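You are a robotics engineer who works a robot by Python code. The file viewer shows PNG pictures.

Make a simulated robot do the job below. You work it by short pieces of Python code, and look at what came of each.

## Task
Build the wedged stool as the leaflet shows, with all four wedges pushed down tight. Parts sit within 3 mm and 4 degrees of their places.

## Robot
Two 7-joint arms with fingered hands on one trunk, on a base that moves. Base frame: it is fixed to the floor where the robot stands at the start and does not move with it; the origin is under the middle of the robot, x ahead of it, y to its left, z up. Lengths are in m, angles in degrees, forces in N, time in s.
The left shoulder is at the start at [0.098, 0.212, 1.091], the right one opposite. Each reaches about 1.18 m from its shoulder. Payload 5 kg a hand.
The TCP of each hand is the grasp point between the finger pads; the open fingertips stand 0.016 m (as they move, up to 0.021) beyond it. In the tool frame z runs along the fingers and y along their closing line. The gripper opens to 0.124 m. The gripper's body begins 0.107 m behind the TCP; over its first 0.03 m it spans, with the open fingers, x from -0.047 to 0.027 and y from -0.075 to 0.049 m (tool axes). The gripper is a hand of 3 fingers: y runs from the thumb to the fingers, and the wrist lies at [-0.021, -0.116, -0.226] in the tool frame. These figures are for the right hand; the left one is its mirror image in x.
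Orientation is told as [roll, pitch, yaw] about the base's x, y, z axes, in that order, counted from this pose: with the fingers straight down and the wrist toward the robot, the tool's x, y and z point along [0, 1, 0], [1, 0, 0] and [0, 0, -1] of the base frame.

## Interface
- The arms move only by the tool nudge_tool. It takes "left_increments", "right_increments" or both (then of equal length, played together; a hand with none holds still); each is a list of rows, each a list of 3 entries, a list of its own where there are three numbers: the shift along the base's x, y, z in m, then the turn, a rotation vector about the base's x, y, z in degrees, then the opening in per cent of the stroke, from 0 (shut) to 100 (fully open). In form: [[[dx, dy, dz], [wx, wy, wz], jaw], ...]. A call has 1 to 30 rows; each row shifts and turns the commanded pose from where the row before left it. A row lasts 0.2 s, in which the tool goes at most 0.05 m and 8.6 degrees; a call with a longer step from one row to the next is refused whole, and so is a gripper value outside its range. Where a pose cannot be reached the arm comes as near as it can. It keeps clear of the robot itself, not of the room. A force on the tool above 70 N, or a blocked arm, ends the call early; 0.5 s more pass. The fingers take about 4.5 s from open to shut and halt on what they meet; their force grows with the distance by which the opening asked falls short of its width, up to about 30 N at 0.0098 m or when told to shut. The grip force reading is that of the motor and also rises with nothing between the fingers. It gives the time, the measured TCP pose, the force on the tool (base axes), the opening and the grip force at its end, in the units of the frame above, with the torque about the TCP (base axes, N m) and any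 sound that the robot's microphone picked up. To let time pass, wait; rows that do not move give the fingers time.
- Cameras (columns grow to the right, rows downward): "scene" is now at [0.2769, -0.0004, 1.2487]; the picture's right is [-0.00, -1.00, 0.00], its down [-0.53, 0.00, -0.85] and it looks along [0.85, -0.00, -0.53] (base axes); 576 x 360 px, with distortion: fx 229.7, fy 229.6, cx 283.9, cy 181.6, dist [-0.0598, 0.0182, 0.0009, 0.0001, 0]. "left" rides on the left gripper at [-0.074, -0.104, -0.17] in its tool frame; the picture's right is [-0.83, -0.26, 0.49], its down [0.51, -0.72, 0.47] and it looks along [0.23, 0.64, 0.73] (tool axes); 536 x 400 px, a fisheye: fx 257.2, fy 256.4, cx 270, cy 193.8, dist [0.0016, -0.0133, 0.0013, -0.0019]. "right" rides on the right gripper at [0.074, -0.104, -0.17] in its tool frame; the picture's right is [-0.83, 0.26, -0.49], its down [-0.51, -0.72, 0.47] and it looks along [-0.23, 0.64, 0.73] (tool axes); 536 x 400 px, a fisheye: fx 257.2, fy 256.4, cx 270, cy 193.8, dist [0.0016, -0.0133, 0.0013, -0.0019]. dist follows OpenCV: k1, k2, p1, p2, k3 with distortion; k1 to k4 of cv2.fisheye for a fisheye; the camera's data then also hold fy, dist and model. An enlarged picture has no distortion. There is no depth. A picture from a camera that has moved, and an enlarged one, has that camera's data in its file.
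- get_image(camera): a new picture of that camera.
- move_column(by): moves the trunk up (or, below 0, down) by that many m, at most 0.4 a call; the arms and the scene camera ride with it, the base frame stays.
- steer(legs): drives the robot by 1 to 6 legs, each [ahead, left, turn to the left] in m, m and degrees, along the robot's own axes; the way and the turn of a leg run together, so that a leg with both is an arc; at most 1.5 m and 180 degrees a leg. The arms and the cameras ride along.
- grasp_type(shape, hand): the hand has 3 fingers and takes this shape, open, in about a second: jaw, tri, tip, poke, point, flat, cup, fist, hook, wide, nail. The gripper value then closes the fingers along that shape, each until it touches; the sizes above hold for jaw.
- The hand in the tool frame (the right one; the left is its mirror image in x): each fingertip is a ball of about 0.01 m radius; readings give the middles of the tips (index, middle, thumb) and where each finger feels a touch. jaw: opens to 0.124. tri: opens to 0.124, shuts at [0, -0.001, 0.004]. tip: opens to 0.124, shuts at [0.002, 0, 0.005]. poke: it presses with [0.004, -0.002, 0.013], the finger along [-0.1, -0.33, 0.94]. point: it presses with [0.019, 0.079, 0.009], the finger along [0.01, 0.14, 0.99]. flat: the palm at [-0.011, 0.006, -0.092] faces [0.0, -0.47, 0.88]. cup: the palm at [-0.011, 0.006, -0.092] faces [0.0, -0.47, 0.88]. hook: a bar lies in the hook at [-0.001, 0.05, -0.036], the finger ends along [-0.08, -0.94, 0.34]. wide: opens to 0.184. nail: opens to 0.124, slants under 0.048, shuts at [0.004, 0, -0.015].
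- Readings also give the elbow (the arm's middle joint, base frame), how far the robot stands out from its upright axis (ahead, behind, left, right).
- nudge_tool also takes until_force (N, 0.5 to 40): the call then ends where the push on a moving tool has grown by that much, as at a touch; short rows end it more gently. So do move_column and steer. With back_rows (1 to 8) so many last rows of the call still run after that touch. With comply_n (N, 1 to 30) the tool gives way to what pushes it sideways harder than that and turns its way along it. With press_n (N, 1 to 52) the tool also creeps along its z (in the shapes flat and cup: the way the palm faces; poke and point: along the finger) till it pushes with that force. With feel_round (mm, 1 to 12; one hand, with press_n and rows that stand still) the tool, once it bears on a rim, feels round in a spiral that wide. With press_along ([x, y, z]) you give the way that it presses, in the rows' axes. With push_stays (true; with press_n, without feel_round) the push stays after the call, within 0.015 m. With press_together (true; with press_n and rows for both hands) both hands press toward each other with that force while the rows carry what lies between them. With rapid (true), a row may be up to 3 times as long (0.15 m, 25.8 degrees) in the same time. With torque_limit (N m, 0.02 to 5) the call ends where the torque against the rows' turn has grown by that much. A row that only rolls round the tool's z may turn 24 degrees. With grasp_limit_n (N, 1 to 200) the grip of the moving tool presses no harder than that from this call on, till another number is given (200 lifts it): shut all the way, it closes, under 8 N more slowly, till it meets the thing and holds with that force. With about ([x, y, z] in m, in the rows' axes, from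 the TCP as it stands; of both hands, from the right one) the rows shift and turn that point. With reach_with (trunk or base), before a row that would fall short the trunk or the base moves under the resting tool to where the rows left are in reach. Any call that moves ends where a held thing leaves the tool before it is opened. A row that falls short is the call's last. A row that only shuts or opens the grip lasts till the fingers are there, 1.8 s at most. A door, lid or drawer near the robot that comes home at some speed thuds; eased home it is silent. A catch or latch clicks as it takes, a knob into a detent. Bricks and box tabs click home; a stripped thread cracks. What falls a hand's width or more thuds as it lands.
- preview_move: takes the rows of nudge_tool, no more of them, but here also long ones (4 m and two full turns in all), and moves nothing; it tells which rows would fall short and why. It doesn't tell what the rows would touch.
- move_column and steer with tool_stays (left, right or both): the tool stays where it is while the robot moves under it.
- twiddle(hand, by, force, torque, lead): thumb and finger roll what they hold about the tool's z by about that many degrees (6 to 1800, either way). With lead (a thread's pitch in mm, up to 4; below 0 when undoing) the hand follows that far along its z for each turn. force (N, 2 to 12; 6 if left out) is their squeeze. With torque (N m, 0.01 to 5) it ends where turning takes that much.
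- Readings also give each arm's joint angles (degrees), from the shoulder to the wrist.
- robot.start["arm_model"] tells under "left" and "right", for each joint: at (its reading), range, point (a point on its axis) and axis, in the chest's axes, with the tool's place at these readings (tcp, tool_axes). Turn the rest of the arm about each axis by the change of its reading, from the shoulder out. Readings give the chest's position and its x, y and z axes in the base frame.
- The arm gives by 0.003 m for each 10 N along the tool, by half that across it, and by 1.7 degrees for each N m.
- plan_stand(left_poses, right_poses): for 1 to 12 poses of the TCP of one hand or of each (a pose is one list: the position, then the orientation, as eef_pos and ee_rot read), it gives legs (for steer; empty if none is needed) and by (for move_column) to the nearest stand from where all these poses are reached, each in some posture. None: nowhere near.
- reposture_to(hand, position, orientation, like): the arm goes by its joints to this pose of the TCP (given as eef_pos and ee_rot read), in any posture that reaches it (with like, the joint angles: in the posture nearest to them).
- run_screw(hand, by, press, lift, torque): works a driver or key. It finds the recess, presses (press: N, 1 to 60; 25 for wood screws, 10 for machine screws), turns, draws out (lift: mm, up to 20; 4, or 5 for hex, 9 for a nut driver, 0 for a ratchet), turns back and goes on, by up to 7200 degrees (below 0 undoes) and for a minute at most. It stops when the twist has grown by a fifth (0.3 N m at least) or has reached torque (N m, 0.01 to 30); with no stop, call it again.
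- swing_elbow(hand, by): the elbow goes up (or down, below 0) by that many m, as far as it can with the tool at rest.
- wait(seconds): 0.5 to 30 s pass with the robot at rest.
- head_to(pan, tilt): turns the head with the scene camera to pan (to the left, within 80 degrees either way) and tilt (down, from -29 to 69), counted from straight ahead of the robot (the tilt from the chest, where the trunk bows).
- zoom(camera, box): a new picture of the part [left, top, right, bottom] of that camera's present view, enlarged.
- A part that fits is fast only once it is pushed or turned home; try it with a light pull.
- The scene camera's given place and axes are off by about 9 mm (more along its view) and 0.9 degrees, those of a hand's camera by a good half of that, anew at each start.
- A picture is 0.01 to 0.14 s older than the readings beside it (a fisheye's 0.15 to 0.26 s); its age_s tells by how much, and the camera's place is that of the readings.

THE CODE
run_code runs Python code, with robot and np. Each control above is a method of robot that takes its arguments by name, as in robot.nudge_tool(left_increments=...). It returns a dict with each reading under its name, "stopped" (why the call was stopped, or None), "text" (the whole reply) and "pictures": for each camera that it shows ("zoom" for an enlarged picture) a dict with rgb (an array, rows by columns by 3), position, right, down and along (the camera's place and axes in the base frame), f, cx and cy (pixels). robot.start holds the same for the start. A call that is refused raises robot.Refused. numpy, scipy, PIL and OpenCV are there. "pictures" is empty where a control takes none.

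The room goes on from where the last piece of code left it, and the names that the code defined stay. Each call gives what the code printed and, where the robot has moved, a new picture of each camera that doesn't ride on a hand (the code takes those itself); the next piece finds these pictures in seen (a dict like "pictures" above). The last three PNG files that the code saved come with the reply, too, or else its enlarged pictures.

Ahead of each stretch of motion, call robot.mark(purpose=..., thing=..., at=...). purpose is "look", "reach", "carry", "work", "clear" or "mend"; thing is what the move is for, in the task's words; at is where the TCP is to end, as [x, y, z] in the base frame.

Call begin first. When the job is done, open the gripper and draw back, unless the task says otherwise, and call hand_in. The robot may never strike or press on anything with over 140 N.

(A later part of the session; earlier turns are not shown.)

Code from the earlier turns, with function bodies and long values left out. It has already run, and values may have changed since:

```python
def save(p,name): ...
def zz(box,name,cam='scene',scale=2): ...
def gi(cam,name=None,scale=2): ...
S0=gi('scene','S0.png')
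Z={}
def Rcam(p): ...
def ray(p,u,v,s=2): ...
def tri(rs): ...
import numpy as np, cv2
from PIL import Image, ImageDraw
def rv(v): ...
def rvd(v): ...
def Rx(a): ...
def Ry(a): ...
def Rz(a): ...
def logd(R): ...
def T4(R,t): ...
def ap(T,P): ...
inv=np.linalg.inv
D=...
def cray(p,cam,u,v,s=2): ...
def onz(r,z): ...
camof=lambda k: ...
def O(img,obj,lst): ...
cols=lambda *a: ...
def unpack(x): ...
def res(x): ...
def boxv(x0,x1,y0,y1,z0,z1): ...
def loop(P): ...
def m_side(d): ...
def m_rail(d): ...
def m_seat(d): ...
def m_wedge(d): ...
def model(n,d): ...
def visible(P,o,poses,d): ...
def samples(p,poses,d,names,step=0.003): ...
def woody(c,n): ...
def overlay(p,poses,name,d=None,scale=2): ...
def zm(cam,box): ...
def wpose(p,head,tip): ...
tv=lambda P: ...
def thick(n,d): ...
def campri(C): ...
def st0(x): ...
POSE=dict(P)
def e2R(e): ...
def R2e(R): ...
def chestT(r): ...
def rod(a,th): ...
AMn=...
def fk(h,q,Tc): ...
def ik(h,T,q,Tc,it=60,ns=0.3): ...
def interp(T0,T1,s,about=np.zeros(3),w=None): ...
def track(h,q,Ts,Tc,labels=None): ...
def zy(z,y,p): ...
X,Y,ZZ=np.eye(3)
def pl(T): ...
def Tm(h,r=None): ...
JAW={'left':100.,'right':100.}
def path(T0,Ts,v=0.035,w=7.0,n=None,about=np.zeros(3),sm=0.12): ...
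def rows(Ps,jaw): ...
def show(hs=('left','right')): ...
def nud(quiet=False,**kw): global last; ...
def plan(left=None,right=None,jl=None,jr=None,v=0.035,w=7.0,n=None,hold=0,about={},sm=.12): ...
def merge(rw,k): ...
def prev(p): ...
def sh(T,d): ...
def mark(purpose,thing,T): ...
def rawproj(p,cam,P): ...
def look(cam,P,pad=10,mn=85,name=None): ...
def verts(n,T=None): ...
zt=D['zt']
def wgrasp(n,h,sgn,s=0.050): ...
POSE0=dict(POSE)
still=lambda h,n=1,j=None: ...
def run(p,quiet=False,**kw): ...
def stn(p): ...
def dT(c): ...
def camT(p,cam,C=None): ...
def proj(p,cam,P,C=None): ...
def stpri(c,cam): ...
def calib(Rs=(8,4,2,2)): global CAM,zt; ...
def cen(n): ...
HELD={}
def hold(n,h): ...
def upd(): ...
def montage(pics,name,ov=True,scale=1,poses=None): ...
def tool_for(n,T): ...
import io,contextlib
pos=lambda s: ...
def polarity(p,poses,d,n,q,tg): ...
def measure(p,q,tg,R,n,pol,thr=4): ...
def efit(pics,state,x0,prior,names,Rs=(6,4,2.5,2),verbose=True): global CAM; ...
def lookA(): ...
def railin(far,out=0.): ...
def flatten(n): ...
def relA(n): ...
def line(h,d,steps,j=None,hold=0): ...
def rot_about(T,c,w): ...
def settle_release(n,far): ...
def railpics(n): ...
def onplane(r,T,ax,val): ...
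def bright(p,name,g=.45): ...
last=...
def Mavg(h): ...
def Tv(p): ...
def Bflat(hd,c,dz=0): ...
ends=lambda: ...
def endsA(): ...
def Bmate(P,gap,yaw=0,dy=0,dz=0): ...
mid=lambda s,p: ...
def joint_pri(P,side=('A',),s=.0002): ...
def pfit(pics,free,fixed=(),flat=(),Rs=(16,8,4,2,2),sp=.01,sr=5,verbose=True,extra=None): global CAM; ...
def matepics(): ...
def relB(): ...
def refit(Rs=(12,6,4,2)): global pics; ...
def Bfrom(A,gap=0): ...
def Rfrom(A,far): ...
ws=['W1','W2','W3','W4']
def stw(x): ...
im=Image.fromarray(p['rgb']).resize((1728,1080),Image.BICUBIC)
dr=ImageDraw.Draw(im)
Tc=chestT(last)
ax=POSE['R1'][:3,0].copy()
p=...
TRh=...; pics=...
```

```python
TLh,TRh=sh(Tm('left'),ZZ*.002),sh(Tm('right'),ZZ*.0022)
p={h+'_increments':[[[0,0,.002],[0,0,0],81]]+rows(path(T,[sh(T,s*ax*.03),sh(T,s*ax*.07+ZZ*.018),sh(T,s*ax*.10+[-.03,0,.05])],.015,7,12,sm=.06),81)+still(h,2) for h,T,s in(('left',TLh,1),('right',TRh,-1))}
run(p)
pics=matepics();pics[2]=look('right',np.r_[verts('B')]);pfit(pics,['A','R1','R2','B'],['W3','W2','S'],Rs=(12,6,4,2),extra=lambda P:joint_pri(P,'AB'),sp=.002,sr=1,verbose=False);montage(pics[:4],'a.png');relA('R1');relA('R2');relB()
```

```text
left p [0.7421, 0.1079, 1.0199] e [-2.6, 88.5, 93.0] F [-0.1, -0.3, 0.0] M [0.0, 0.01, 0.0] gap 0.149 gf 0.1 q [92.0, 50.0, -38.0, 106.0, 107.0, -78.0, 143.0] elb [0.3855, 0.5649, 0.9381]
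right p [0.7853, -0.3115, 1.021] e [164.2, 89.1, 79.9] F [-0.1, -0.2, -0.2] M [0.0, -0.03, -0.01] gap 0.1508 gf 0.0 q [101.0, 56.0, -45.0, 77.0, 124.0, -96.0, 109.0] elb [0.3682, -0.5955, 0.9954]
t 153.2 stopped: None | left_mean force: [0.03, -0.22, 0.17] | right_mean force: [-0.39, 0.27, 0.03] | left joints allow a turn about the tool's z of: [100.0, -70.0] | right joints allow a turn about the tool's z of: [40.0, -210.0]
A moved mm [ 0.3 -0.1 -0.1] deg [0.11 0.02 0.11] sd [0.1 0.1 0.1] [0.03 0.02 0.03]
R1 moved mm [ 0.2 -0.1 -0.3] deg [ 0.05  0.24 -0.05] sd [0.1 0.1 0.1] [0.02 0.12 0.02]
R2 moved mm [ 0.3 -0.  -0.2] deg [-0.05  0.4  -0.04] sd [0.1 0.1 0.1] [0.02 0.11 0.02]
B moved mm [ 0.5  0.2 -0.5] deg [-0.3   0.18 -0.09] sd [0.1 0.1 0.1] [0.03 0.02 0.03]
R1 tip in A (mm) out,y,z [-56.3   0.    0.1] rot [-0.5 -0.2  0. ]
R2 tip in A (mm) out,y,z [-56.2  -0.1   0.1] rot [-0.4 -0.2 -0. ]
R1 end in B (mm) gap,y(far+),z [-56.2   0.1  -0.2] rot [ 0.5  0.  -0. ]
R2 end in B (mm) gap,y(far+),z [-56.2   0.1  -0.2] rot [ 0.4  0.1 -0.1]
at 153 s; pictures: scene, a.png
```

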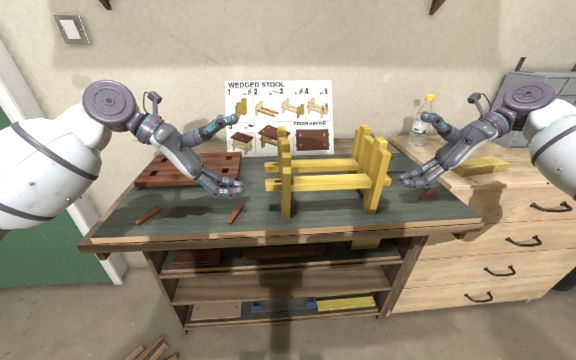

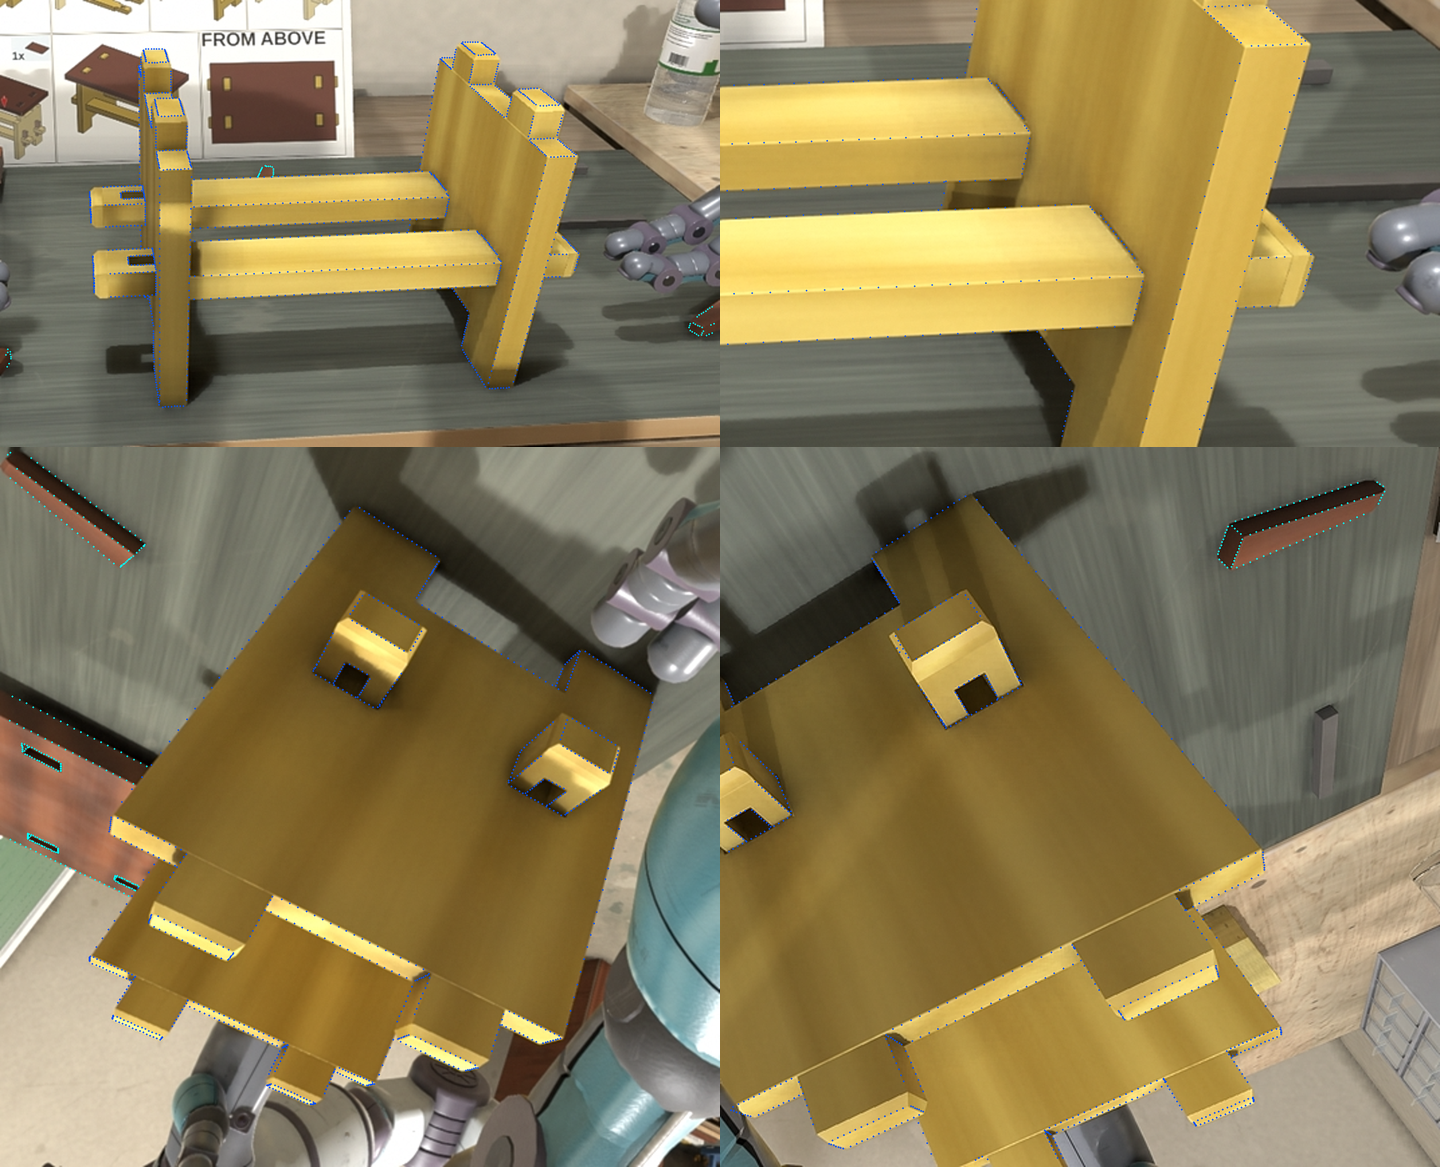

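```python
CALF=[p for p in pics if p is not None]
lf=[tri([cray(Z['l_sideA'],'left',808,140),cray(Z['r_sideB'],'right',428,181)])[0],onz(cray(Z['l_sideA'],'left',40,722),zt)]
p=zm('scene',[215,70,345,160]);
def sph_hand(h,gap=.03,shape='jaw'):
    g=gap/2+.0105;S=[]
    for x,act in((.008 if shape=='jaw' else .003,True),(-.016,shape=='jaw')):
        if act: S+=[(x,g,.005,.011),(x,g+.009,-.016,.013),(x,.035+.6*(g-.01),-.04,.015)]
        else: S+=[(x,-.004,-.055,.011),(x,.012,-.04,.013),(x,.04,-.04,.015)]
        S+=[(x,.04+.3*(g-.01),-.062,.014),(x,.04,-.085,.017)]
    S+=[(0,-g,.004,.0115),(0,-(g*.8+.017),-.022,.017),(0,-.04-.15*g,-.058,.02),(-.003,-.037,-.09,.026),(-.008,.01,-.11,.032),(-.01,-.035,-.135,.036),(-.02,-.075,-.17,.036),(.078,-.11,-.18,.022),(.04,-.1,-.18,.014)]
    S=np.array(S);S[:,0]*=1 if h=='right' else -1;return S
def sph_arm(h,q,Tc,gap=.03,shape='jaw'):
    F,P,A=fk(h,np.array(q,float),Tc);S=sph_hand(h,gap,shape);w=P[5];u=A[4]*np.sign(A[4]@(P[3]-w))
    a=[np.r_[w+u*s,r] for s,r in((0,.058),(.06,.036),(.135,.068),(.17,.068),(.205,.068),(.3,.045),(.36,.048))]+[np.r_[P[3],.075],np.r_[P[3]*.7+P[1]*.3,.06]]
    return np.r_[np.c_[ap(F,S[:,:3]),S[:,3]],a]
def boxd(S,T,lo,hi):
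    q=ap(inv(T),S[:,:3]);d=np.maximum(lo-q,q-hi);return np.linalg.norm(np.maximum(d,0),axis=1)+np.minimum(d.max(1),0)-S[:,3]
e=lf[1]-lf[0];e[2]=0;e/=np.linalg.norm(e);print(lf)
TLf=T4(cols(np.cross(e,ZZ),e,ZZ),lf[0]);top=onplane(cray(dict(S0,cam='scene'),'scene',664,159),TLf,1,0);print('leaflet top (own frame)',top)
TLf=TLf@T4(Ry(np.degrees(np.arctan2(top[0],top[2]))),[0,0,0])
def clear(S,names=('A','B','R1','R2','S'),i0=0):
    o={}
    for n in names:
        d=np.min([boxd(S,POSE[n],v.min(0),v.max(0)) for v in model(n,D)[1]],0)[i0:];o[n]=(d.min(),d.argmin()+i0)
    d=boxd(S,TLf,np.array([0,0,0]),np.array([.01,.39,.28]));o['leaf']=(d.min(),d.argmin())
    d=boxd(S[12:],T4(Rz(4.95),[.662,0,zt]),np.array([0,-.52,-.1]),np.array([.65,.46,0]));o['tab']=(d.min(),d.argmin()+12)
    k=min(o,key=lambda k:o[k][0]);return round(float(o[k][0]),3),k,int(o[k][1])
def wgrip(n,sgn,s=.050,T=None):
    T=POSE[n] if T is None else T
    ang=8.1 if sgn>0 else 0.   # fingers lie on the sloped edge (sgn>0) or on the square one
    return T@T4(Ry(ang),[D['wo']*s/D['wl'],0,-s])@zy(-Y,sgn*X,[0,.0163-D['wt']/2,0])
def wtake(h,T,phi=40,s=.010,off=.0015):
    z=np.array([-np.cos(np.radians(phi)),0,-np.sin(np.radians(phi))]);G=zy(z,Y if h=='right' else -Y,[0,0,0])
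    G[:3,3]=np.array([off,0,-s])-G[:3,:3]@[.002 if h=='right' else -.002,0,.005];return T@G
def wslot(side,far,depth,out=.0,tilt=0):
    """wedge pose with its tip `depth` below the rail's top and its square edge `out` from the side's face"""
    S=POSE[side];Rr=POSE['R1' if far else 'R2'];c=ap(inv(S),ap(Rr,[(1 if side=='A' else -1)*.127,0,D['Tr']/2]))
    return S@T4(Ry(tilt),[D['T']/2+out,c[1],c[2]-depth])@T4(np.eye(3),[D['w1']/2,0,D['wl']])
def evalp(h,q,Ts,Tc,labels,shape='jaw',i0=10):
    for T,l in zip(Ts,labels):
        with contextlib.redirect_stdout(io.StringIO()) as f: q=track(h,q,[T],Tc,[l])
        print(f.getvalue().strip(),clear(sph_arm(h,q,Tc,.03,shape),i0=i0))
    return q
GSr=lambda yaw,pit:POSE['S']@T4(np.eye(3),[-.163,0,.005])@T4(Rz(-90)@e2R([0,pit,yaw]),[0,0,0])
for dx,dz,pit in((0,0,0),(.12,.2,-20),(.17,.22,-20)):
    Tc2=T4(Ry(pit)@Tc[:3,:3],Tc[:3,3]+[dx,0,dz]);print('---',dx,dz)
    evalp('left',last['left_joint angles'],[T4(e2R([-40,0,0]),[.75,.15,1.05]),wgrip('W2',-1),wgrip('W1',-1),wtake('left',wslot('A',1,0,.003)),wtake('left',wslot('A',0,0,.003)),T4(e2R([0,0,5]),[.91,.465,.9])],Tc2,'via W2 W1 insF insN seatL'.split())
    evalp('right',last['right_joint angles'],[wtake('right',wslot('B',1,0,.003)),wtake('right',wslot('B',0,0,.003)),wgrip('W4',1),wgrip('W3',-1),GSr(0,0),GSr(60,30)],Tc2,'insF insN W4 W3 seatR0 seatR60'.split())
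```

```text
[array([ 1.1052, -0.196 ,  0.8536]), array([1.0545, 0.1528, 0.8702])]
leaflet top (own frame) [0.1253 0.     0.2625]
--- 0 0
left via q [108.  60. -53. 115.  80. -62.  67.] err 0.000/0.000 margin 29/29 elbow [0.36 0.61 1.03] wr [0.63 0.31 1.21] (0.122, 'R2', 10)
left W2 q [110.  46. -65.  99. 111. -83. -55.] err 0.000/0.000 margin 32/31 elbow [0.44 0.54 1.01] wr [0.75 0.23 1.11] (0.05, 'R2', 14)
left W1 q [117.  62. -76.  90. 123. -94. -85.] err 0.000/0.000 margin 21/21 elbow [0.35 0.62 1.06] wr [0.76 0.44 1.11] (0.054, 'tab', 12)
left insF q [120.  51. -75. 109.  68. -45.  88.] err 0.000/0.000 margin 35/25 elbow [0.43 0.56 1.07] wr [0.69 0.21 1.15] (0.005, 'A', 10)
left insN q [117.  55. -72. 122.  61. -49.  99.] err 0.000/0.000 margin 22/22 elbow [0.39 0.59 1.06] wr [0.6  0.2  1.15] (0.005, 'A', 10)
left seatL q [119.  59. -75.  81.  68. -65.  29.] err 0.000/0.000 margin 50/25 elbow [0.37 0.6  1.07] wr [0.79 0.48 1.13] (0.003, 'S', 10)
right insF q [103.  57. -50.  91. 101. -56.  36.] err 0.000/0.000 margin 53/22 elbow [ 0.37 -0.6   1.  ] wr [ 0.76 -0.43  1.15] (0.005, 'B', 10)
right insN q [ 97.  67. -47. 105. 103. -52.  41.] err 0.000/0.000 margin 39/39 elbow [ 0.29 -0.64  1.01] wr [ 0.67 -0.44  1.15] (0.005, 'B', 10)
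right W4 q [101.  66. -54.  95.  88. -67. -12.] err 0.000/0.000 margin 48/42 elbow [ 0.31 -0.64  1.02] wr [ 0.71 -0.49  1.11] (0.055, 'tab', 12)
right W3 q [122.  11. -64.  26.  98. -79. -63.] err 0.000/0.000 margin 24/24 elbow [ 0.57 -0.27  1.07] wr [ 1.01 -0.21  1.11] (-0.026, 'B', 22)
right seatR0 q [125.   9. -84.  69.  56. -74.  58.] err 0.000/0.000 margin 32/32 elbow [ 0.57 -0.26  1.09] wr [0.83 0.11 1.12] (-0.018, 'A', 21)
right seatR60 q [129. -21. -84.   2.  90. -88. -42.] err 0.019/0.019 margin 0/0 elbow [ 0.53 -0.01  1.12] wr [0.95 0.13 1.15] (0.018, 'A', 23)
--- 0.12 0.2
left via q [ 62.  72. -55. 133.  58. -43.  78.] err 0.000/0.000 margin 11/11 elbow [0.36 0.66 1.2 ] wr [0.63 0.31 1.21] (0.122, 'R2', 10)
left W2 q [ 70.  55. -70. 114.  98. -67. -57.] err 0.000/0.000 margin 30/13 elbow [0.47 0.58 1.13] wr [0.75 0.23 1.11] (0.05, 'R2', 14)
left W1 q [ 69.  71. -69. 106. 113. -78. -90.] err 0.000/0.000 margin 37/31 elbow [0.38 0.65 1.2 ] wr [0.76 0.44 1.11] (0.054, 'tab', 12)
left insF q [ 65.  55. -62. 124.  39. -43.  97.] err 0.000/0.000 margin 20/20 elbow [0.46 0.59 1.12] wr [0.69 0.21 1.15] (0.005, 'A', 10)
left insN q [ 58.  59. -60. 136.  30. -47. 105.] err 0.000/0.000 margin 8/8 elbow [0.42 0.6  1.11] wr [0.6  0.2  1.15] (0.005, 'A', 10)
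left seatL q [ 73.  70. -70.  99.  53. -51.  44.] err 0.000/0.000 margin 45/10 elbow [0.39 0.65 1.2 ] wr [0.79 0.48 1.13] (0.003, 'S', 10)
right insF q [ 58.  69. -51. 108. 101. -34.  30.] err 0.000/0.000 margin 36/25 elbow [ 0.37 -0.65  1.17] wr [ 0.76 -0.43  1.15] (0.005, 'B', 10)
right insN q [ 51.  81. -50. 120. 104. -26.  30.] err 0.000/0.000 margin 24/24 elbow [ 0.3  -0.68  1.23] wr [ 0.67 -0.44  1.15] (0.005, 'B', 10)
right W4 q [ 53.  77. -53. 109.  81. -43.  -9.] err 0.000/0.000 margin 35/27 elbow [ 0.32 -0.67  1.2 ] wr [ 0.71 -0.49  1.11] (0.055, 'tab', 12)
right W3 q [ 78.  28. -61.  66.  89. -66. -49.] err 0.000/0.000 margin 49/38 elbow [ 0.61 -0.41  1.11] wr [ 1.01 -0.21  1.11] (0.016, 'B', 21)
right seatR0 q [ 80.  14. -77.  89.  31. -80.  67.] err 0.000/0.000 margin 35/35 elbow [ 0.65 -0.3   1.1 ] wr [0.83 0.11 1.12] (-0.01, 'A', 21)
right seatR60 q [ 94.   3. -88.  58.  80. -78.  -9.] err 0.000/0.000 margin 26/26 elbow [ 0.69 -0.2   1.2 ] wr [0.97 0.14 1.15] (0.023, 'S', 10)
--- 0.17 0.22
left via q [ 57.  77. -55. 139.  51. -40.  83.] err 0.000/0.000 margin 5/5 elbow [0.38 0.67 1.23] wr [0.63 0.31 1.21] (0.122, 'R2', 10)
left W2 q [ 67.  58. -71. 120.  95. -63. -54.] err 0.000/0.000 margin 24/8 elbow [0.5  0.6  1.15] wr [0.75 0.23 1.11] (0.05, 'R2', 14)
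left W1 q [ 65.  76. -69. 112. 112. -73. -91.] err 0.000/0.000 margin 32/25 elbow [0.39 0.67 1.23] wr [0.76 0.44 1.11] (0.054, 'tab', 12)
left insF q [ 56.  57. -58. 130.  33. -44.  99.] err 0.000/0.000 margin 14/14 elbow [0.47 0.59 1.11] wr [0.69 0.21 1.15] (0.005, 'A', 10)
left insN q [ 48.  60. -56. 142.  23. -49. 106.] err 0.000/0.000 margin 2/2 elbow [0.43 0.61 1.1 ] wr [0.6  0.2  1.15] (0.005, 'A', 10)
left seatL q [ 64.  74. -64. 105.  49. -50.  47.] err 0.000/0.000 margin 39/5 elbow [0.4  0.66 1.22] wr [0.79 0.48 1.13] (0.003, 'S', 10)
right insF q [ 54.  75. -52. 114. 102. -28.  30.] err 0.000/0.000 margin 30/25 elbow [ 0.38 -0.67  1.21] wr [ 0.76 -0.43  1.15] (0.005, 'B', 10)
right insN q [ 46.  86. -53. 125. 107. -18.  26.] err 0.000/0.000 margin 19/19 elbow [ 0.32 -0.69  1.28] wr [ 0.67 -0.44  1.15] (0.005, 'B', 10)
right W4 q [ 48.  82. -54. 115.  78. -36.  -6.] err 0.000/0.000 margin 29/22 elbow [ 0.34 -0.68  1.25] wr [ 0.71 -0.49  1.11] (0.055, 'tab', 12)
right W3 q [ 73.  33. -61.  76.  86. -64. -44.] err 0.000/0.000 margin 51/32 elbow [ 0.63 -0.44  1.11] wr [ 1.01 -0.21  1.11] (0.02, 'B', 17)
right seatR0 q [ 74.  15. -75.  96.  26. -84.  68.] err 0.000/0.000 margin 31/31 elbow [ 0.67 -0.31  1.08] wr [0.83 0.11 1.12] (-0.026, 'B', 25)
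right seatR60 q [ 92.   7. -89.  69.  78. -77.  -2.] err 0.000/0.000 margin 30/30 elbow [ 0.74 -0.23  1.2 ] wr [0.97 0.14 1.15] (0.023, 'S', 10)
at 153 s; pictures: 582_zoom.png
```

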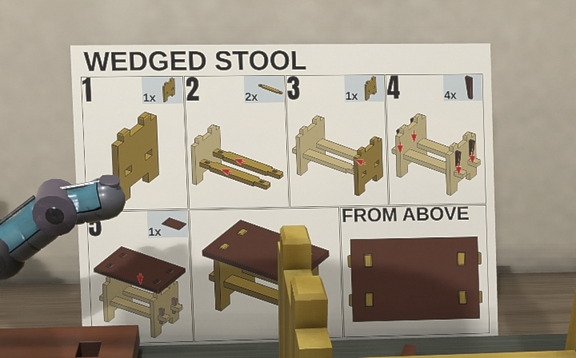

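```python
import inspect
p=gi('scene','s0.png')
print(last['text'])
```

```text
time_s: 153.2
left_eef_pos: [0.7421, 0.1079, 1.0199]
left_ee_rot: [-2.6, 88.5, 93.0]
left_contact_force: [-0.1, -0.3, 0.0]
left_mean force: [0.03, -0.22, 0.17]
left_moment: [0.0, 0.01, 0.0]
left_finger_gap: 0.149
left_gripper_force: 0.1
left_shape: wide
left_fingertips: [[-0.0096, 0.0832, -0.0026], [0.0157, 0.0854, -0.0032], [0.0, -0.085, -0.0053]]
left_joint angles: [92.5, 49.9, -37.8, 105.6, 107.3, -78.1, 142.7]
left_elbow: [0.3855, 0.5649, 0.9381]
right_eef_pos: [0.7853, -0.3115, 1.021]
right_ee_rot: [164.2, 89.1, 79.9]
right_contact_force: [-0.1, -0.2, -0.2]
right_mean force: [-0.39, 0.27, 0.03]
right_moment: [0.0, -0.03, -0.01]
right_finger_gap: 0.1508
right_gripper_force: 0.0
right_shape: wide
right_fingertips: [[0.0085, 0.0834, -0.0036], [-0.0148, 0.0848, -0.0047], [0.0001, -0.0841, -0.0051]]
right_joint angles: [101.0, 56.3, -44.8, 77.1, 124.3, -96.5, 109.4]
right_elbow: [0.3682, -0.5955, 0.9954]
left joints allow a turn about the tool's z of: [100.0, -70.0]
right joints allow a turn about the tool's z of: [40.0, -210.0]
trunk travel left (down, up): [-0.282, 0.282]
robot x, y, heading: [0.0039, -0.0027, -0.1]
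stands out: [0.894, 0.296, 0.661, 0.691]
chest position: [0.082, 0.0009, 1.1043]
chest axes: [[0.8106, 0.0, -0.5857], [0.0, 1.0, -0.0001], [0.5857, 0.0001, 0.8106]]
head pan, tilt: [-0.2, 32.1]
at 153 s; pictures: s0.png
```

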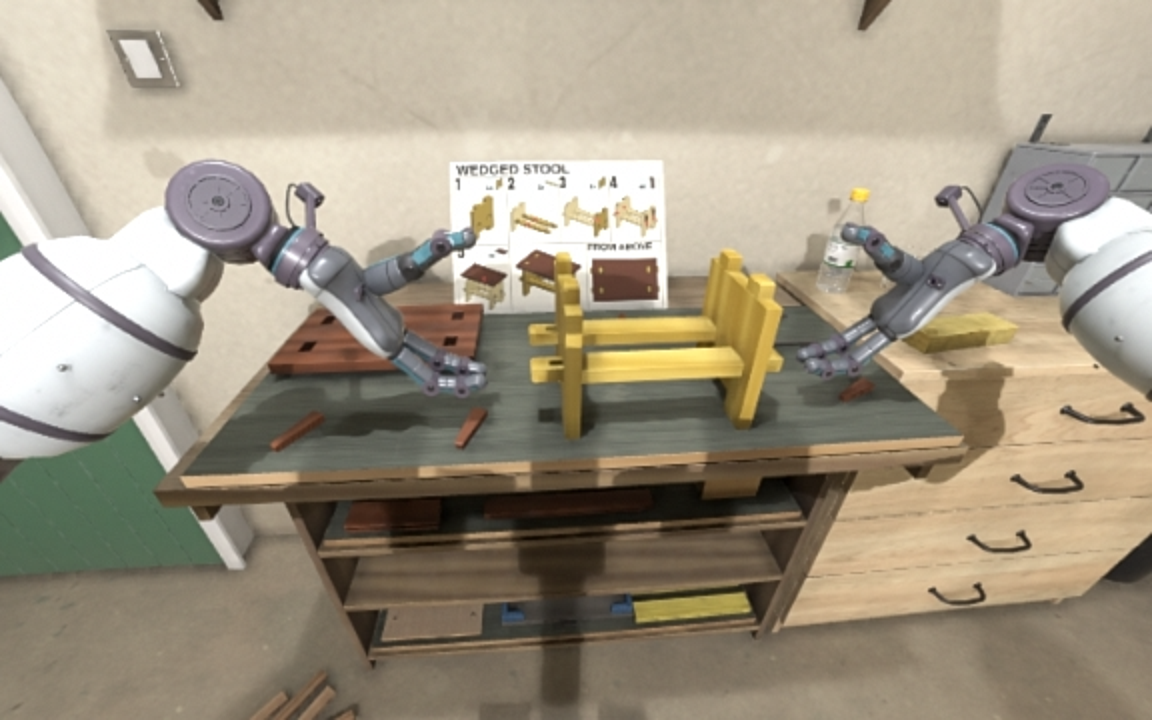

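```python
z=zz([270,80,340,124],'l4.png')
z=zz([222,115,340,160],'l5.png')
```

```text
at 153 s; pictures: l4.png, l5.png
```

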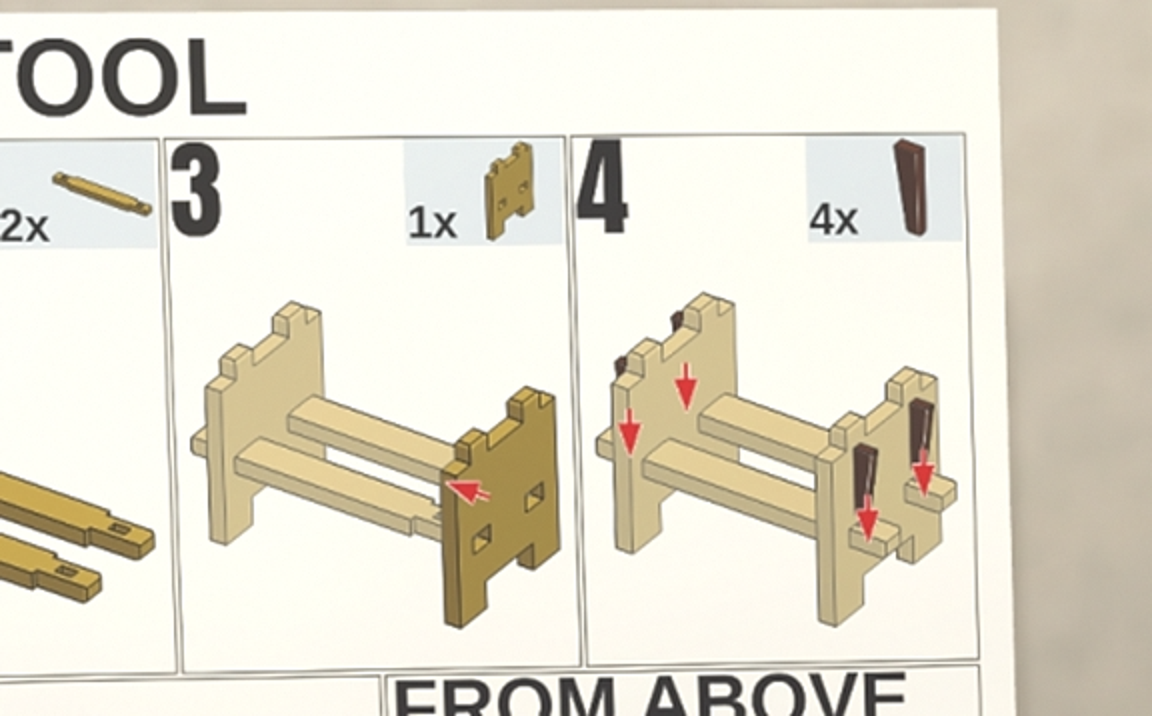

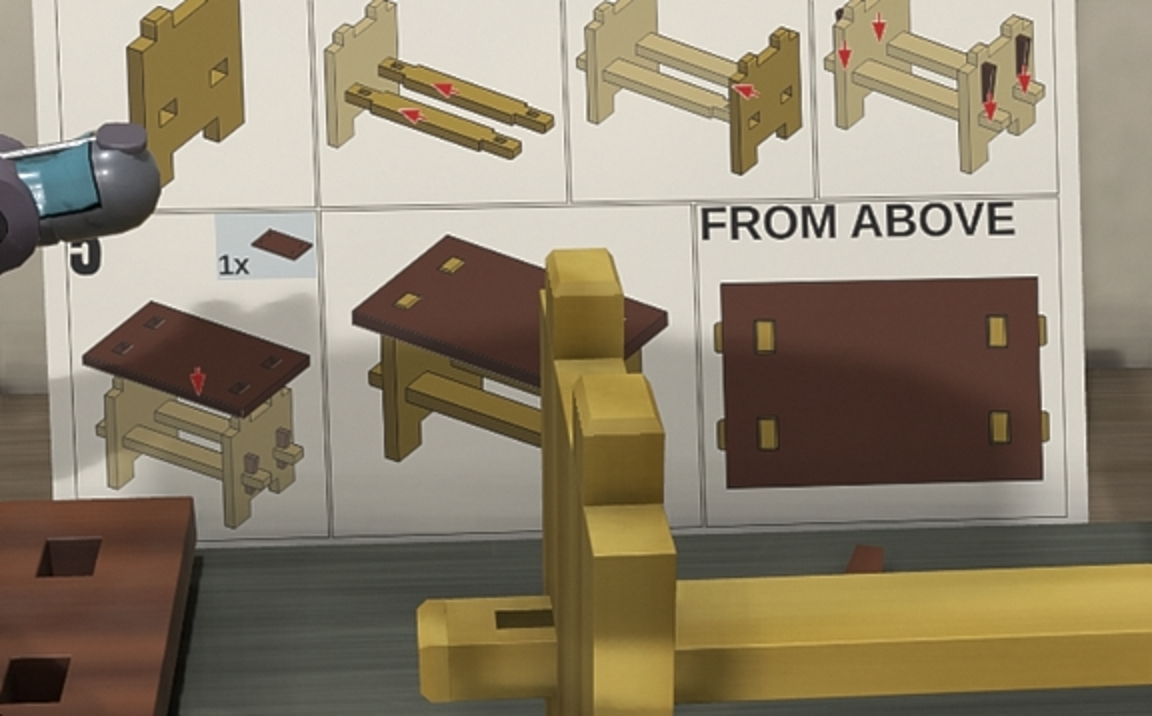

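```python
print({k:round(v,4) for k,v in D.items()})
for n in ['W1','W2','W3','W4']: print(n,POSE[n][:3].round(3).tolist())
Tc=chestT(last);qL0=np.array(last['left_joint angles']);qR0=np.array(last['right_joint angles'])
print(AMn['left']['rg'].tolist(),AMn['right']['rg'].tolist())
def trk(h,q,Ts,Tc):
    T0=fk(h,np.array(q,float),Tc)[0];me=0;mm=99;tot=0
    for T in Ts:
        n=int(max(np.linalg.norm(logd(T[:3,:3]@T0[:3,:3].T))/15,np.linalg.norm(T[:3,3]-T0[:3,3])/.08))+1
        for s in np.arange(1,n+1)/n:
            q1,err,mg,P=ik(h,interp(T0,T,s),q,Tc,10);me=max(me,err);mm=min(mm,mg);tot+=abs(q1-q).max();q=q1
        T0=T
    return q,me,mm,tot
def hh(S1,S2):
    d=np.linalg.norm(S1[:,None,:3]-S2[None,:,:3],axis=2)-S1[:,None,3]-S2[None,:,3];i=np.unravel_index(d.argmin(),d.shape);return round(float(d.min()),3),int(i[0]),int(i[1])
ang=lambda A,B:np.linalg.norm(logd(A[:3,:3]@B[:3,:3].T))
G=wgrip('W2',-1);qp,e,m,t=trk('left',qL0,[sh(G,[0,0,.12]),G,sh(G,[0,0,.1])],Tc);print('pick',qp.round(),e,m,t)
R0=cols(ZZ,Y,-X)
import itertools,time
t0=time.time();res=[]
for de,ga,ep in itertools.product((0,-30,-60),(0,25,50),(-30,0,30)):
    W=T4(Rz(ga)@Ry(de)@Rx(ep)@R0,[.73,.06,1.13]);Gg=wgrip('W2',-1,T=W);Gr=wtake('right',W,50)
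    q1,e1,m1,t1=trk('left',qp,[Gg],Tc);q2,e2,m2,t2=trk('right',qR0,[Gr],Tc);Gi=wtake('right',wslot('B',1,-.01),50);q3,e3,m3,t3=trk('right',q2,[Gi],Tc)
    S1=sph_arm('left',q1,Tc,.014,'jaw');S2=sph_arm('right',q2,Tc,.025,'tip')
    print(de,ga,ep,'rot',round(ang(G,Gg)),round(ang(Tm('right'),Gr)),round(ang(Gr,Gi)),'err',np.round([e1,e2,e3],3),'mg',np.round([m1,m2,m3]),'tot',np.round([t1,t2,t3]),'hh',hh(S1,S2),clear(S1),clear(S2),q1.round()[4:],q2.round()[4:],q3.round()[4:])
print(time.time()-t0)
```

```text
{'W': 0.1706, 'H': 0.1702, 'T': 0.0175, 'hy': 0.0451, 'hz': 0.0791, 'hw': 0.0289, 'hh': 0.0191, 'nw': 0.0402, 'nh': 0.03, 'ty': 0.0451, 'tw': 0.0303, 'th': 0.0202, 'tc': 0.0016, 'tcl': 0.004, 'L': 0.1575, 'Ls': 0.1009, 'Wr': 0.042, 'Tr': 0.0175, 'Wt': 0.0283, 's0': 0.1164, 's1': 0.1354, 'ws': 0.0109, 'rc': 0.0018, 'rcl': 0.0078, 'SL': 0.1503, 'SW': 0.0951, 'ST': 0.017, 'sx': 0.1102, 'sy': 0.045, 'shx': 0.0196, 'shy': 0.0307, 'wl': 0.0705, 'w1': 0.0202, 'w0': 0.0101, 'wt': 0.0099, 'wc': 0.0014, 'wcl': 0.004, 'zt': 0.8702, 'wo': -0.005, 'wo1': -0.005, 'wo2': -0.005, 'wo3': -0.005, 'wo4': -0.005}
W1 [[0.443, 0.0, 0.897, 0.733], [0.897, 0.0, -0.443, 0.33], [0.0, 1.0, 0.0, 0.875]]
W2 [[0.277, 0.0, 0.961, 0.746], [0.961, 0.0, -0.277, 0.118], [0.0, 1.0, 0.0, 0.875]]
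W3 [[-0.268, 0.0, -0.964, 0.971], [-0.964, 0.0, 0.268, -0.084], [0.0, 1.0, 0.0, 0.875]]
W4 [[0.882, 0.0, 0.472, 0.818], [0.472, 0.0, -0.882, -0.443], [0.0, 1.0, 0.0, 0.876]]
[[-66.0, 170.0], [-23.0, 147.0], [-147.0, 147.0], [2.0, 144.0], [-164.0, 164.0], [-115.0, 115.0], [-172.0, 172.0]] [[-66.0, 170.0], [-23.0, 147.0], [-147.0, 147.0], [2.0, 144.0], [-164.0, 164.0], [-115.0, 115.0], [-172.0, 172.0]]
pick [ 170.   18. -147.   92.  164.  -73.  172.] 0.6778942525242677 0.0 182.92939974012157
0 0 -30 rot 172 142 135 err [0.011 0.734 0.812] mg [0. 0. 0.] tot [ 90. 337. 122.] hh (0.163, 5, 25) (0.051, 'A', 1) (0.09, 'A', 26) [147. -55. 116.] [ -76. -115.  172.] [-79. -79. 172.]
0 0 0 rot 169 149 117 err [0.01  0.755 0.   ] mg [0. 0. 6.] tot [ 70. 203. 171.] hh (0.162, 19, 0) (0.062, 'A', 0) (0.216, 'A', 17) [135. -67. 129.] [164.  55. 172.] [ 95. -61.  39.]
0 0 30 rot 166 158 102 err [0.008 0.65  0.141] mg [0. 0. 0.] tot [ 60. 188. 160.] hh (0.159, 19, 1) (0.072, 'A', 0) (0.202, 'A', 17) [121. -86. 140.] [164.  63. 172.] [140. 113. 138.]
0 25 -30 rot 160 121 152 err [0.018 0.601 0.045] mg [0. 0. 0.] tot [ 81. 172. 189.] hh (0.111, 9, 11) (0.064, 'A', 6) (0.074, 'A', 17) [140. -18. 129.] [164.  -2. 172.] [106. -50.  36.]
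0 25 0 rot 151 133 132 err [0.018 0.51  0.   ] mg [0. 0. 2.] tot [ 51. 147. 163.] hh (0.034, 5, 11) (0.073, 'A', 5) (-0.005, 'A', 12) [121. -43. 159.] [164. -21. 172.] [104. -52.  37.]
0 25 30 rot 145 147 114 err [0.018 0.499 0.   ] mg [0. 0. 5.] tot [ 50. 120. 143.] hh (0.003, 5, 0) (0.084, 'A', 5) (0.035, 'A', 3) [119. -75. 167.] [164. -27. 172.] [102. -54.  38.]
0 50 -30 rot 148 101 169 err [0.25  0.431 0.   ] mg [0. 0. 0.] tot [111. 152. 174.] hh (0.066, 9, 11) (0.073, 'A', 6) (-0.009, 'A', 13) [163.  25. 123.] [164. -30. 172.] [105. -51.  37.]
0 50 0 rot 135 118 148 err [0.46  0.401 0.   ] mg [0. 0. 2.] tot [ 71. 135. 158.] hh (0.141, 12, 2) (0.059, 'A', 10) (-0.003, 'A', 2) [150.  -2. 171.] [164. -56. 172.] [103. -53.  37.]
0 50 30 rot 124 137 129 err [0.234 0.491 0.   ] mg [0. 0. 6.] tot [ 41. 109. 141.] hh (0.055, 10, 0) (0.046, 'R2', 5) (-0.004, 'A', 0) [123. -58. 172.] [164. -74. 172.] [102. -54.  38.]
-30 0 -30 rot 162 128 148 err [0.011 0.616 0.   ] mg [0. 0. 4.] tot [110. 286. 160.] hh (0.193, 5, 21) (0.061, 'A', 7) (0.04, 'B', 2) [143. -53.  89.] [ -46. -112.  172.] [ 79. -79.  38.]
-30 0 0 rot 170 129 136 err [0.012 0.405 0.148] mg [0. 0. 0.] tot [ 90. 176. 176.] hh (0.119, 12, 1) (0.078, 'A', 5) (0.161, 'A', 17) [120. -50. 117.] [164.  63. 172.] [139. 113. 138.]
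-30 0 30 rot 179 134 127 err [0.015 0.29  0.342] mg [0. 0. 0.] tot [ 76. 146. 160.] hh (0.021, 12, 0) (0.088, 'A', 5) (0.099, 'A', 17) [ 96. -70. 145.] [164.  33. 172.] [138. 112. 137.]
-30 25 -30 rot 175 109 160 err [0.018 0.342 0.   ] mg [0. 0. 4.] tot [109. 174. 155.] hh (0.033, 12, 0) (0.082, 'A', 5) (0.13, 'A', 17) [129. -18. 110.] [164.  40. 172.] [103. -53.  37.]
-30 25 0 rot 172 115 146 err [0.044 0.327 0.   ] mg [0. 0. 8.] tot [ 81. 137. 143.] hh (0.006, 11, 0) (0.088, 'A', 5) (0.111, 'A', 14) [ 86. -42. 166.] [164.  13. 172.] [100. -56.  38.]
-30 25 30 rot 160 125 135 err [0.088 0.284 0.664] mg [0. 0. 0.] tot [ 83. 114. 230.] hh (0.007, 10, 0) (0.095, 'A', 5) (0.048, 'B', 17) [ 84. -79. 172.] [164. -13. 172.] [126. 103. 129.]
-30 50 -30 rot 171 91 172 err [0.22  0.182 0.   ] mg [0. 0. 3.] tot [188. 136. 149.] hh (0.009, 10, 10) (0.091, 'A', 5) (0.059, 'A', 4) [ 47. -66. 157.] [164.  -2. 172.] [103. -52.  37.]
-30 50 0 rot 155 103 158 err [0.277 0.228 0.   ] mg [0. 0. 6.] tot [141. 109. 139.] hh (-0.003, 5, 0) (0.086, 'A', 5) (0.043, 'A', 3) [ 54. -79. 172.] [164. -31. 172.] [100. -55.  38.]
-30 50 30 rot 139 119 144 err [0.342 0.313 0.   ] mg [0. 0. 7.] tot [ 81.  89. 137.] hh (0.028, 5, 0) (0.091, 'A', 10) (0.005, 'A', 3) [ 84. -83. 172.] [164. -57. 172.] [ 98. -58.  38.]
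-60 0 -30 rot 137 118 164 err [0.013 0.027 0.124] mg [0. 0. 0.] tot [143. 193. 154.] hh (0.01, 5, 0) (0.08, 'A', 7) (0.079, 'A', 11) [140. -52.  64.] [164.  84. 137.] [140. 113. 138.]
-60 0 0 rot 149 112 158 err [0.017 0.006 0.26 ] mg [0. 0. 0.] tot [121. 147. 160.] hh (0.014, 5, 0) (0.094, 'A', 5) (0.058, 'A', 12) [104. -31. 107.] [164.  50. 162.] [139. 112. 137.]
-60 0 30 rot 164 111 153 err [0.057 0.    0.442] mg [0. 1. 0.] tot [108. 114. 173.] hh (0.015, 5, 0) (0.101, 'A', 5) (0.031, 'A', 12) [ 60. -63. 152.] [163.   7. 170.] [135. 110. 135.]
-60 25 -30 rot 151 101 170 err [0.021 0.04  0.279] mg [0. 0. 0.] tot [147. 149. 184.] hh (0.007, 11, 0) (0.096, 'A', 5) (0.075, 'A', 12) [120. -17.  90.] [164.  51. 164.] [138. 112. 137.]
-60 25 0 rot 167 100 163 err [0.091 0.007 0.501] mg [0. 0. 0.] tot [127. 115. 177.] hh (0.014, 5, 0) (0.102, 'A', 5) (0.045, 'A', 12) [ 53. -54. 157.] [164.  10. 172.] [134. 110. 134.]
-60 25 30 rot 177 106 157 err [0.191 0.067 0.611] mg [0. 0. 0.] tot [139.  97. 224.] hh (0.012, 5, 0) (0.108, 'A', 5) (-0.003, 'R2', 17) [  38. -104.  164.] [164. -27. 172.] [120.  99. 126.]
-60 50 -30 rot 165 87 176 err [0.143 0.    0.541] mg [0. 2. 0.] tot [174. 111. 191.] hh (0.015, 5, 0) (0.103, 'A', 5) (0.052, 'A', 12) [ 43. -54. 144.] [162.   9. 169.] [133. 109. 134.]
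-60 50 0 rot 176 93 168 err [0.275 0.042 0.676] mg [0. 0. 0.] tot [166.  91. 241.] hh (0.013, 5, 0) (0.087, 'tab', 26) (0.008, 'B', 19) [ 22. -98. 158.] [164. -28. 172.] [119.  98. 125.]
-60 50 30 rot 157 104 162 err [0.506 0.143 0.   ] mg [0. 0. 6.] tot [143.  84. 144.] hh (0.029, 7, 0) (0.092, 'A', 5) (-0.04, 'B', 20) [  30. -115.  172.] [164. -60. 172.] [ 97. -58.  39.]
1.718095302581787
at 153 s; pictures: none, as the robot has not moved
```

```python
def iks(h,T,qref,Tc,br=None):
    out=[]
    for q5,q6,q7 in [tuple(qref[4:])]+list(itertools.product((-90,30,130),(-60,60),(-110,0,110))):
        if br and q6*br<0: continue
        q,e,m,P=ik(h,T,np.r_[qref[:4],q5,q6,q7],Tc,30)
        if e<.002 and not(br and q[5]*br<0) and all(abs(q-o[0])[4:].max()>60 for o in out): out.append((q,m,P))
    return sorted(out,key=lambda o:np.linalg.norm(o[0]-qref))
F,P,A=fk('left',qL0,Tc);print('flange axis in tool',(F[:3,:3].T@A[6]).round(2))
for nm,h,T,q in [('W2-','left',wgrip('W2',-1),qL0),('W2+','left',wgrip('W2',1),qL0),('W1-','left',wgrip('W1',-1),qL0),('W1+','left',wgrip('W1',1),qL0),('W2+','right',wgrip('W2',1),qR0),('W1+','right',wgrip('W1',1),qR0),('W4+','right',wgrip('W4',1),qR0),('W3-','right',wgrip('W3',-1),qR0),('W3+','left',wgrip('W3',1),qL0)]+[(f'ins{sd}{far} {ph}',h,wtake(h,wslot(sd,far,.03),ph),q) for sd,h,q in(('A','left',qL0),('B','right',qR0)) for far in(0,1) for ph in(40,60)]:
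    print(nm,h,pl(T) if 0 else '',[(o[0].round().astype(int).tolist(),round(o[1]),clear(sph_arm(h,o[0],Tc,.03,'jaw' if nm[0]=='W' else 'tip'))) for o in iks(h,T,q,Tc)])
```

```text
flange axis in tool [ 0.  -0.6 -0.8]
W2- left  [([102, 43, -54, 99, 106, -89, -53], 26, (0.026, 'R2', 8)), ([106, 45, -60, 99, -71, 86, 126], 29, (0.026, 'R2', 8))]
W2+ left  [([152, 27, -120, 109, 93, -101, 156], 14, (-0.013, 'A', 17)), ([152, 27, -119, 109, -88, 102, -24], 13, (-0.013, 'A', 17))]
W1- left  [([110, 61, -65, 91, 120, -98, -82], 17, (0.054, 'tab', 12)), ([113, 61, -70, 91, -59, 96, 97], 19, (0.054, 'tab', 12)), ([142, -22, 110, 91, 74, 113, -1], 1, (0.054, 'tab', 12))]
W1+ left  [([146, 58, -112, 119, 69, -105, 129], 10, (0.054, 'tab', 12)), ([76, -18, 18, 119, -65, -110, 16], 5, (0.054, 'tab', 12)), ([146, 58, -112, 119, -111, 105, -51], 10, (0.054, 'tab', 12)), ([75, -16, 16, 119, 117, 112, -163], 3, (0.054, 'tab', 12))]
W2+ right  [([106, 23, -62, 101, 82, -76, -11], 39, (-0.003, 'A', 19)), ([161, 14, -135, 101, -23, 24, 133], 9, (-0.003, 'A', 19)), ([96, 16, -49, 101, -107, 88, 166], 6, (-0.003, 'A', 19))]
W1+ right  [([115, 1, -75, 86, 72, -67, 10], 24, (-0.001, 'A', 23)), ([163, -11, -134, 86, -22, 18, 158], 7, (0.054, 'tab', 12)), ([88, -16, -40, 86, -141, 96, 170], 2, (0.053, 'tab', 23)), ([170, -19, -144, 86, -155, -18, -59], 0, (0.054, 'tab', 12)), ([128, 3, -90, 86, -96, 54, -167], 5, (0.024, 'A', 23))]
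W4+ right  [([96, 65, -48, 96, 86, -69, -12], 46, (0.055, 'tab', 12)), ([130, -21, 93, 96, 121, 101, 72], 2, (0.049, 'B', 23)), ([90, 62, -38, 96, -97, 74, 168], 4, (0.055, 'tab', 12))]
W3- right  [([120, 11, -58, 27, 92, -81, -63], 25, (-0.03, 'B', 22)), ([134, 11, -124, 27, 158, -69, -71], 6, (0.003, 'B', 21)), ([126, -13, 83, 27, 133, 91, 93], 10, (-0.016, 'B', 21)), ([133, 12, -117, 27, -29, 69, 110], 25, (0.001, 'B', 21)), ([120, 11, -54, 27, -91, 82, 117], 25, (-0.033, 'B', 22))]
W3+ left  []
insA0 40 left  [([95, 48, -48, 123, 56, -61, 90], 21, (-0.0, 'A', 0)), ([144, 55, -108, 123, -126, 33, -64], 21, (-0.0, 'A', 0))]
insA0 60 left  [([110, 45, -60, 120, 58, -77, 86], 24, (-0.0, 'A', 0)), ([112, 45, -62, 120, -121, 76, -93], 24, (-0.0, 'A', 0))]
insA1 40 left  [([97, 43, -49, 109, 60, -58, 80], 35, (-0.0, 'A', 0)), ([151, 47, -120, 109, -117, 21, -71], 19, (-0.0, 'A', 0))]
insA1 60 left  [([110, 40, -59, 107, 59, -73, 77], 37, (-0.0, 'A', 0)), ([112, 41, -61, 107, -120, 72, -103], 37, (-0.0, 'A', 0))]
insB0 40 right  [([86, 63, -35, 106, 98, -56, 41], 38, (-0.0, 'B', 0)), ([88, 65, -39, 106, -80, 53, -139], 33, (-0.0, 'B', 0))]
insB0 60 right  [([99, 62, -44, 109, 83, -67, 45], 35, (-0.0, 'B', 0)), ([102, 64, -49, 109, -95, 65, -135], 35, (-0.0, 'B', 0))]
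insB1 40 right  [([93, 53, -38, 92, 95, -60, 36], 52, (-0.0, 'B', 0)), ([164, 52, -144, 92, -5, 26, 169], 3, (-0.0, 'B', 0)), ([95, 54, -42, 92, -83, 58, -144], 28, (-0.0, 'B', 0))]
insB1 60 right  [([104, 53, -48, 95, 82, -68, 39], 47, (-0.0, 'B', 0)), ([107, 54, -53, 95, -96, 66, -141], 31, (-0.0, 'B', 0))]
at 153 s; pictures: none, as the robot has not moved
```

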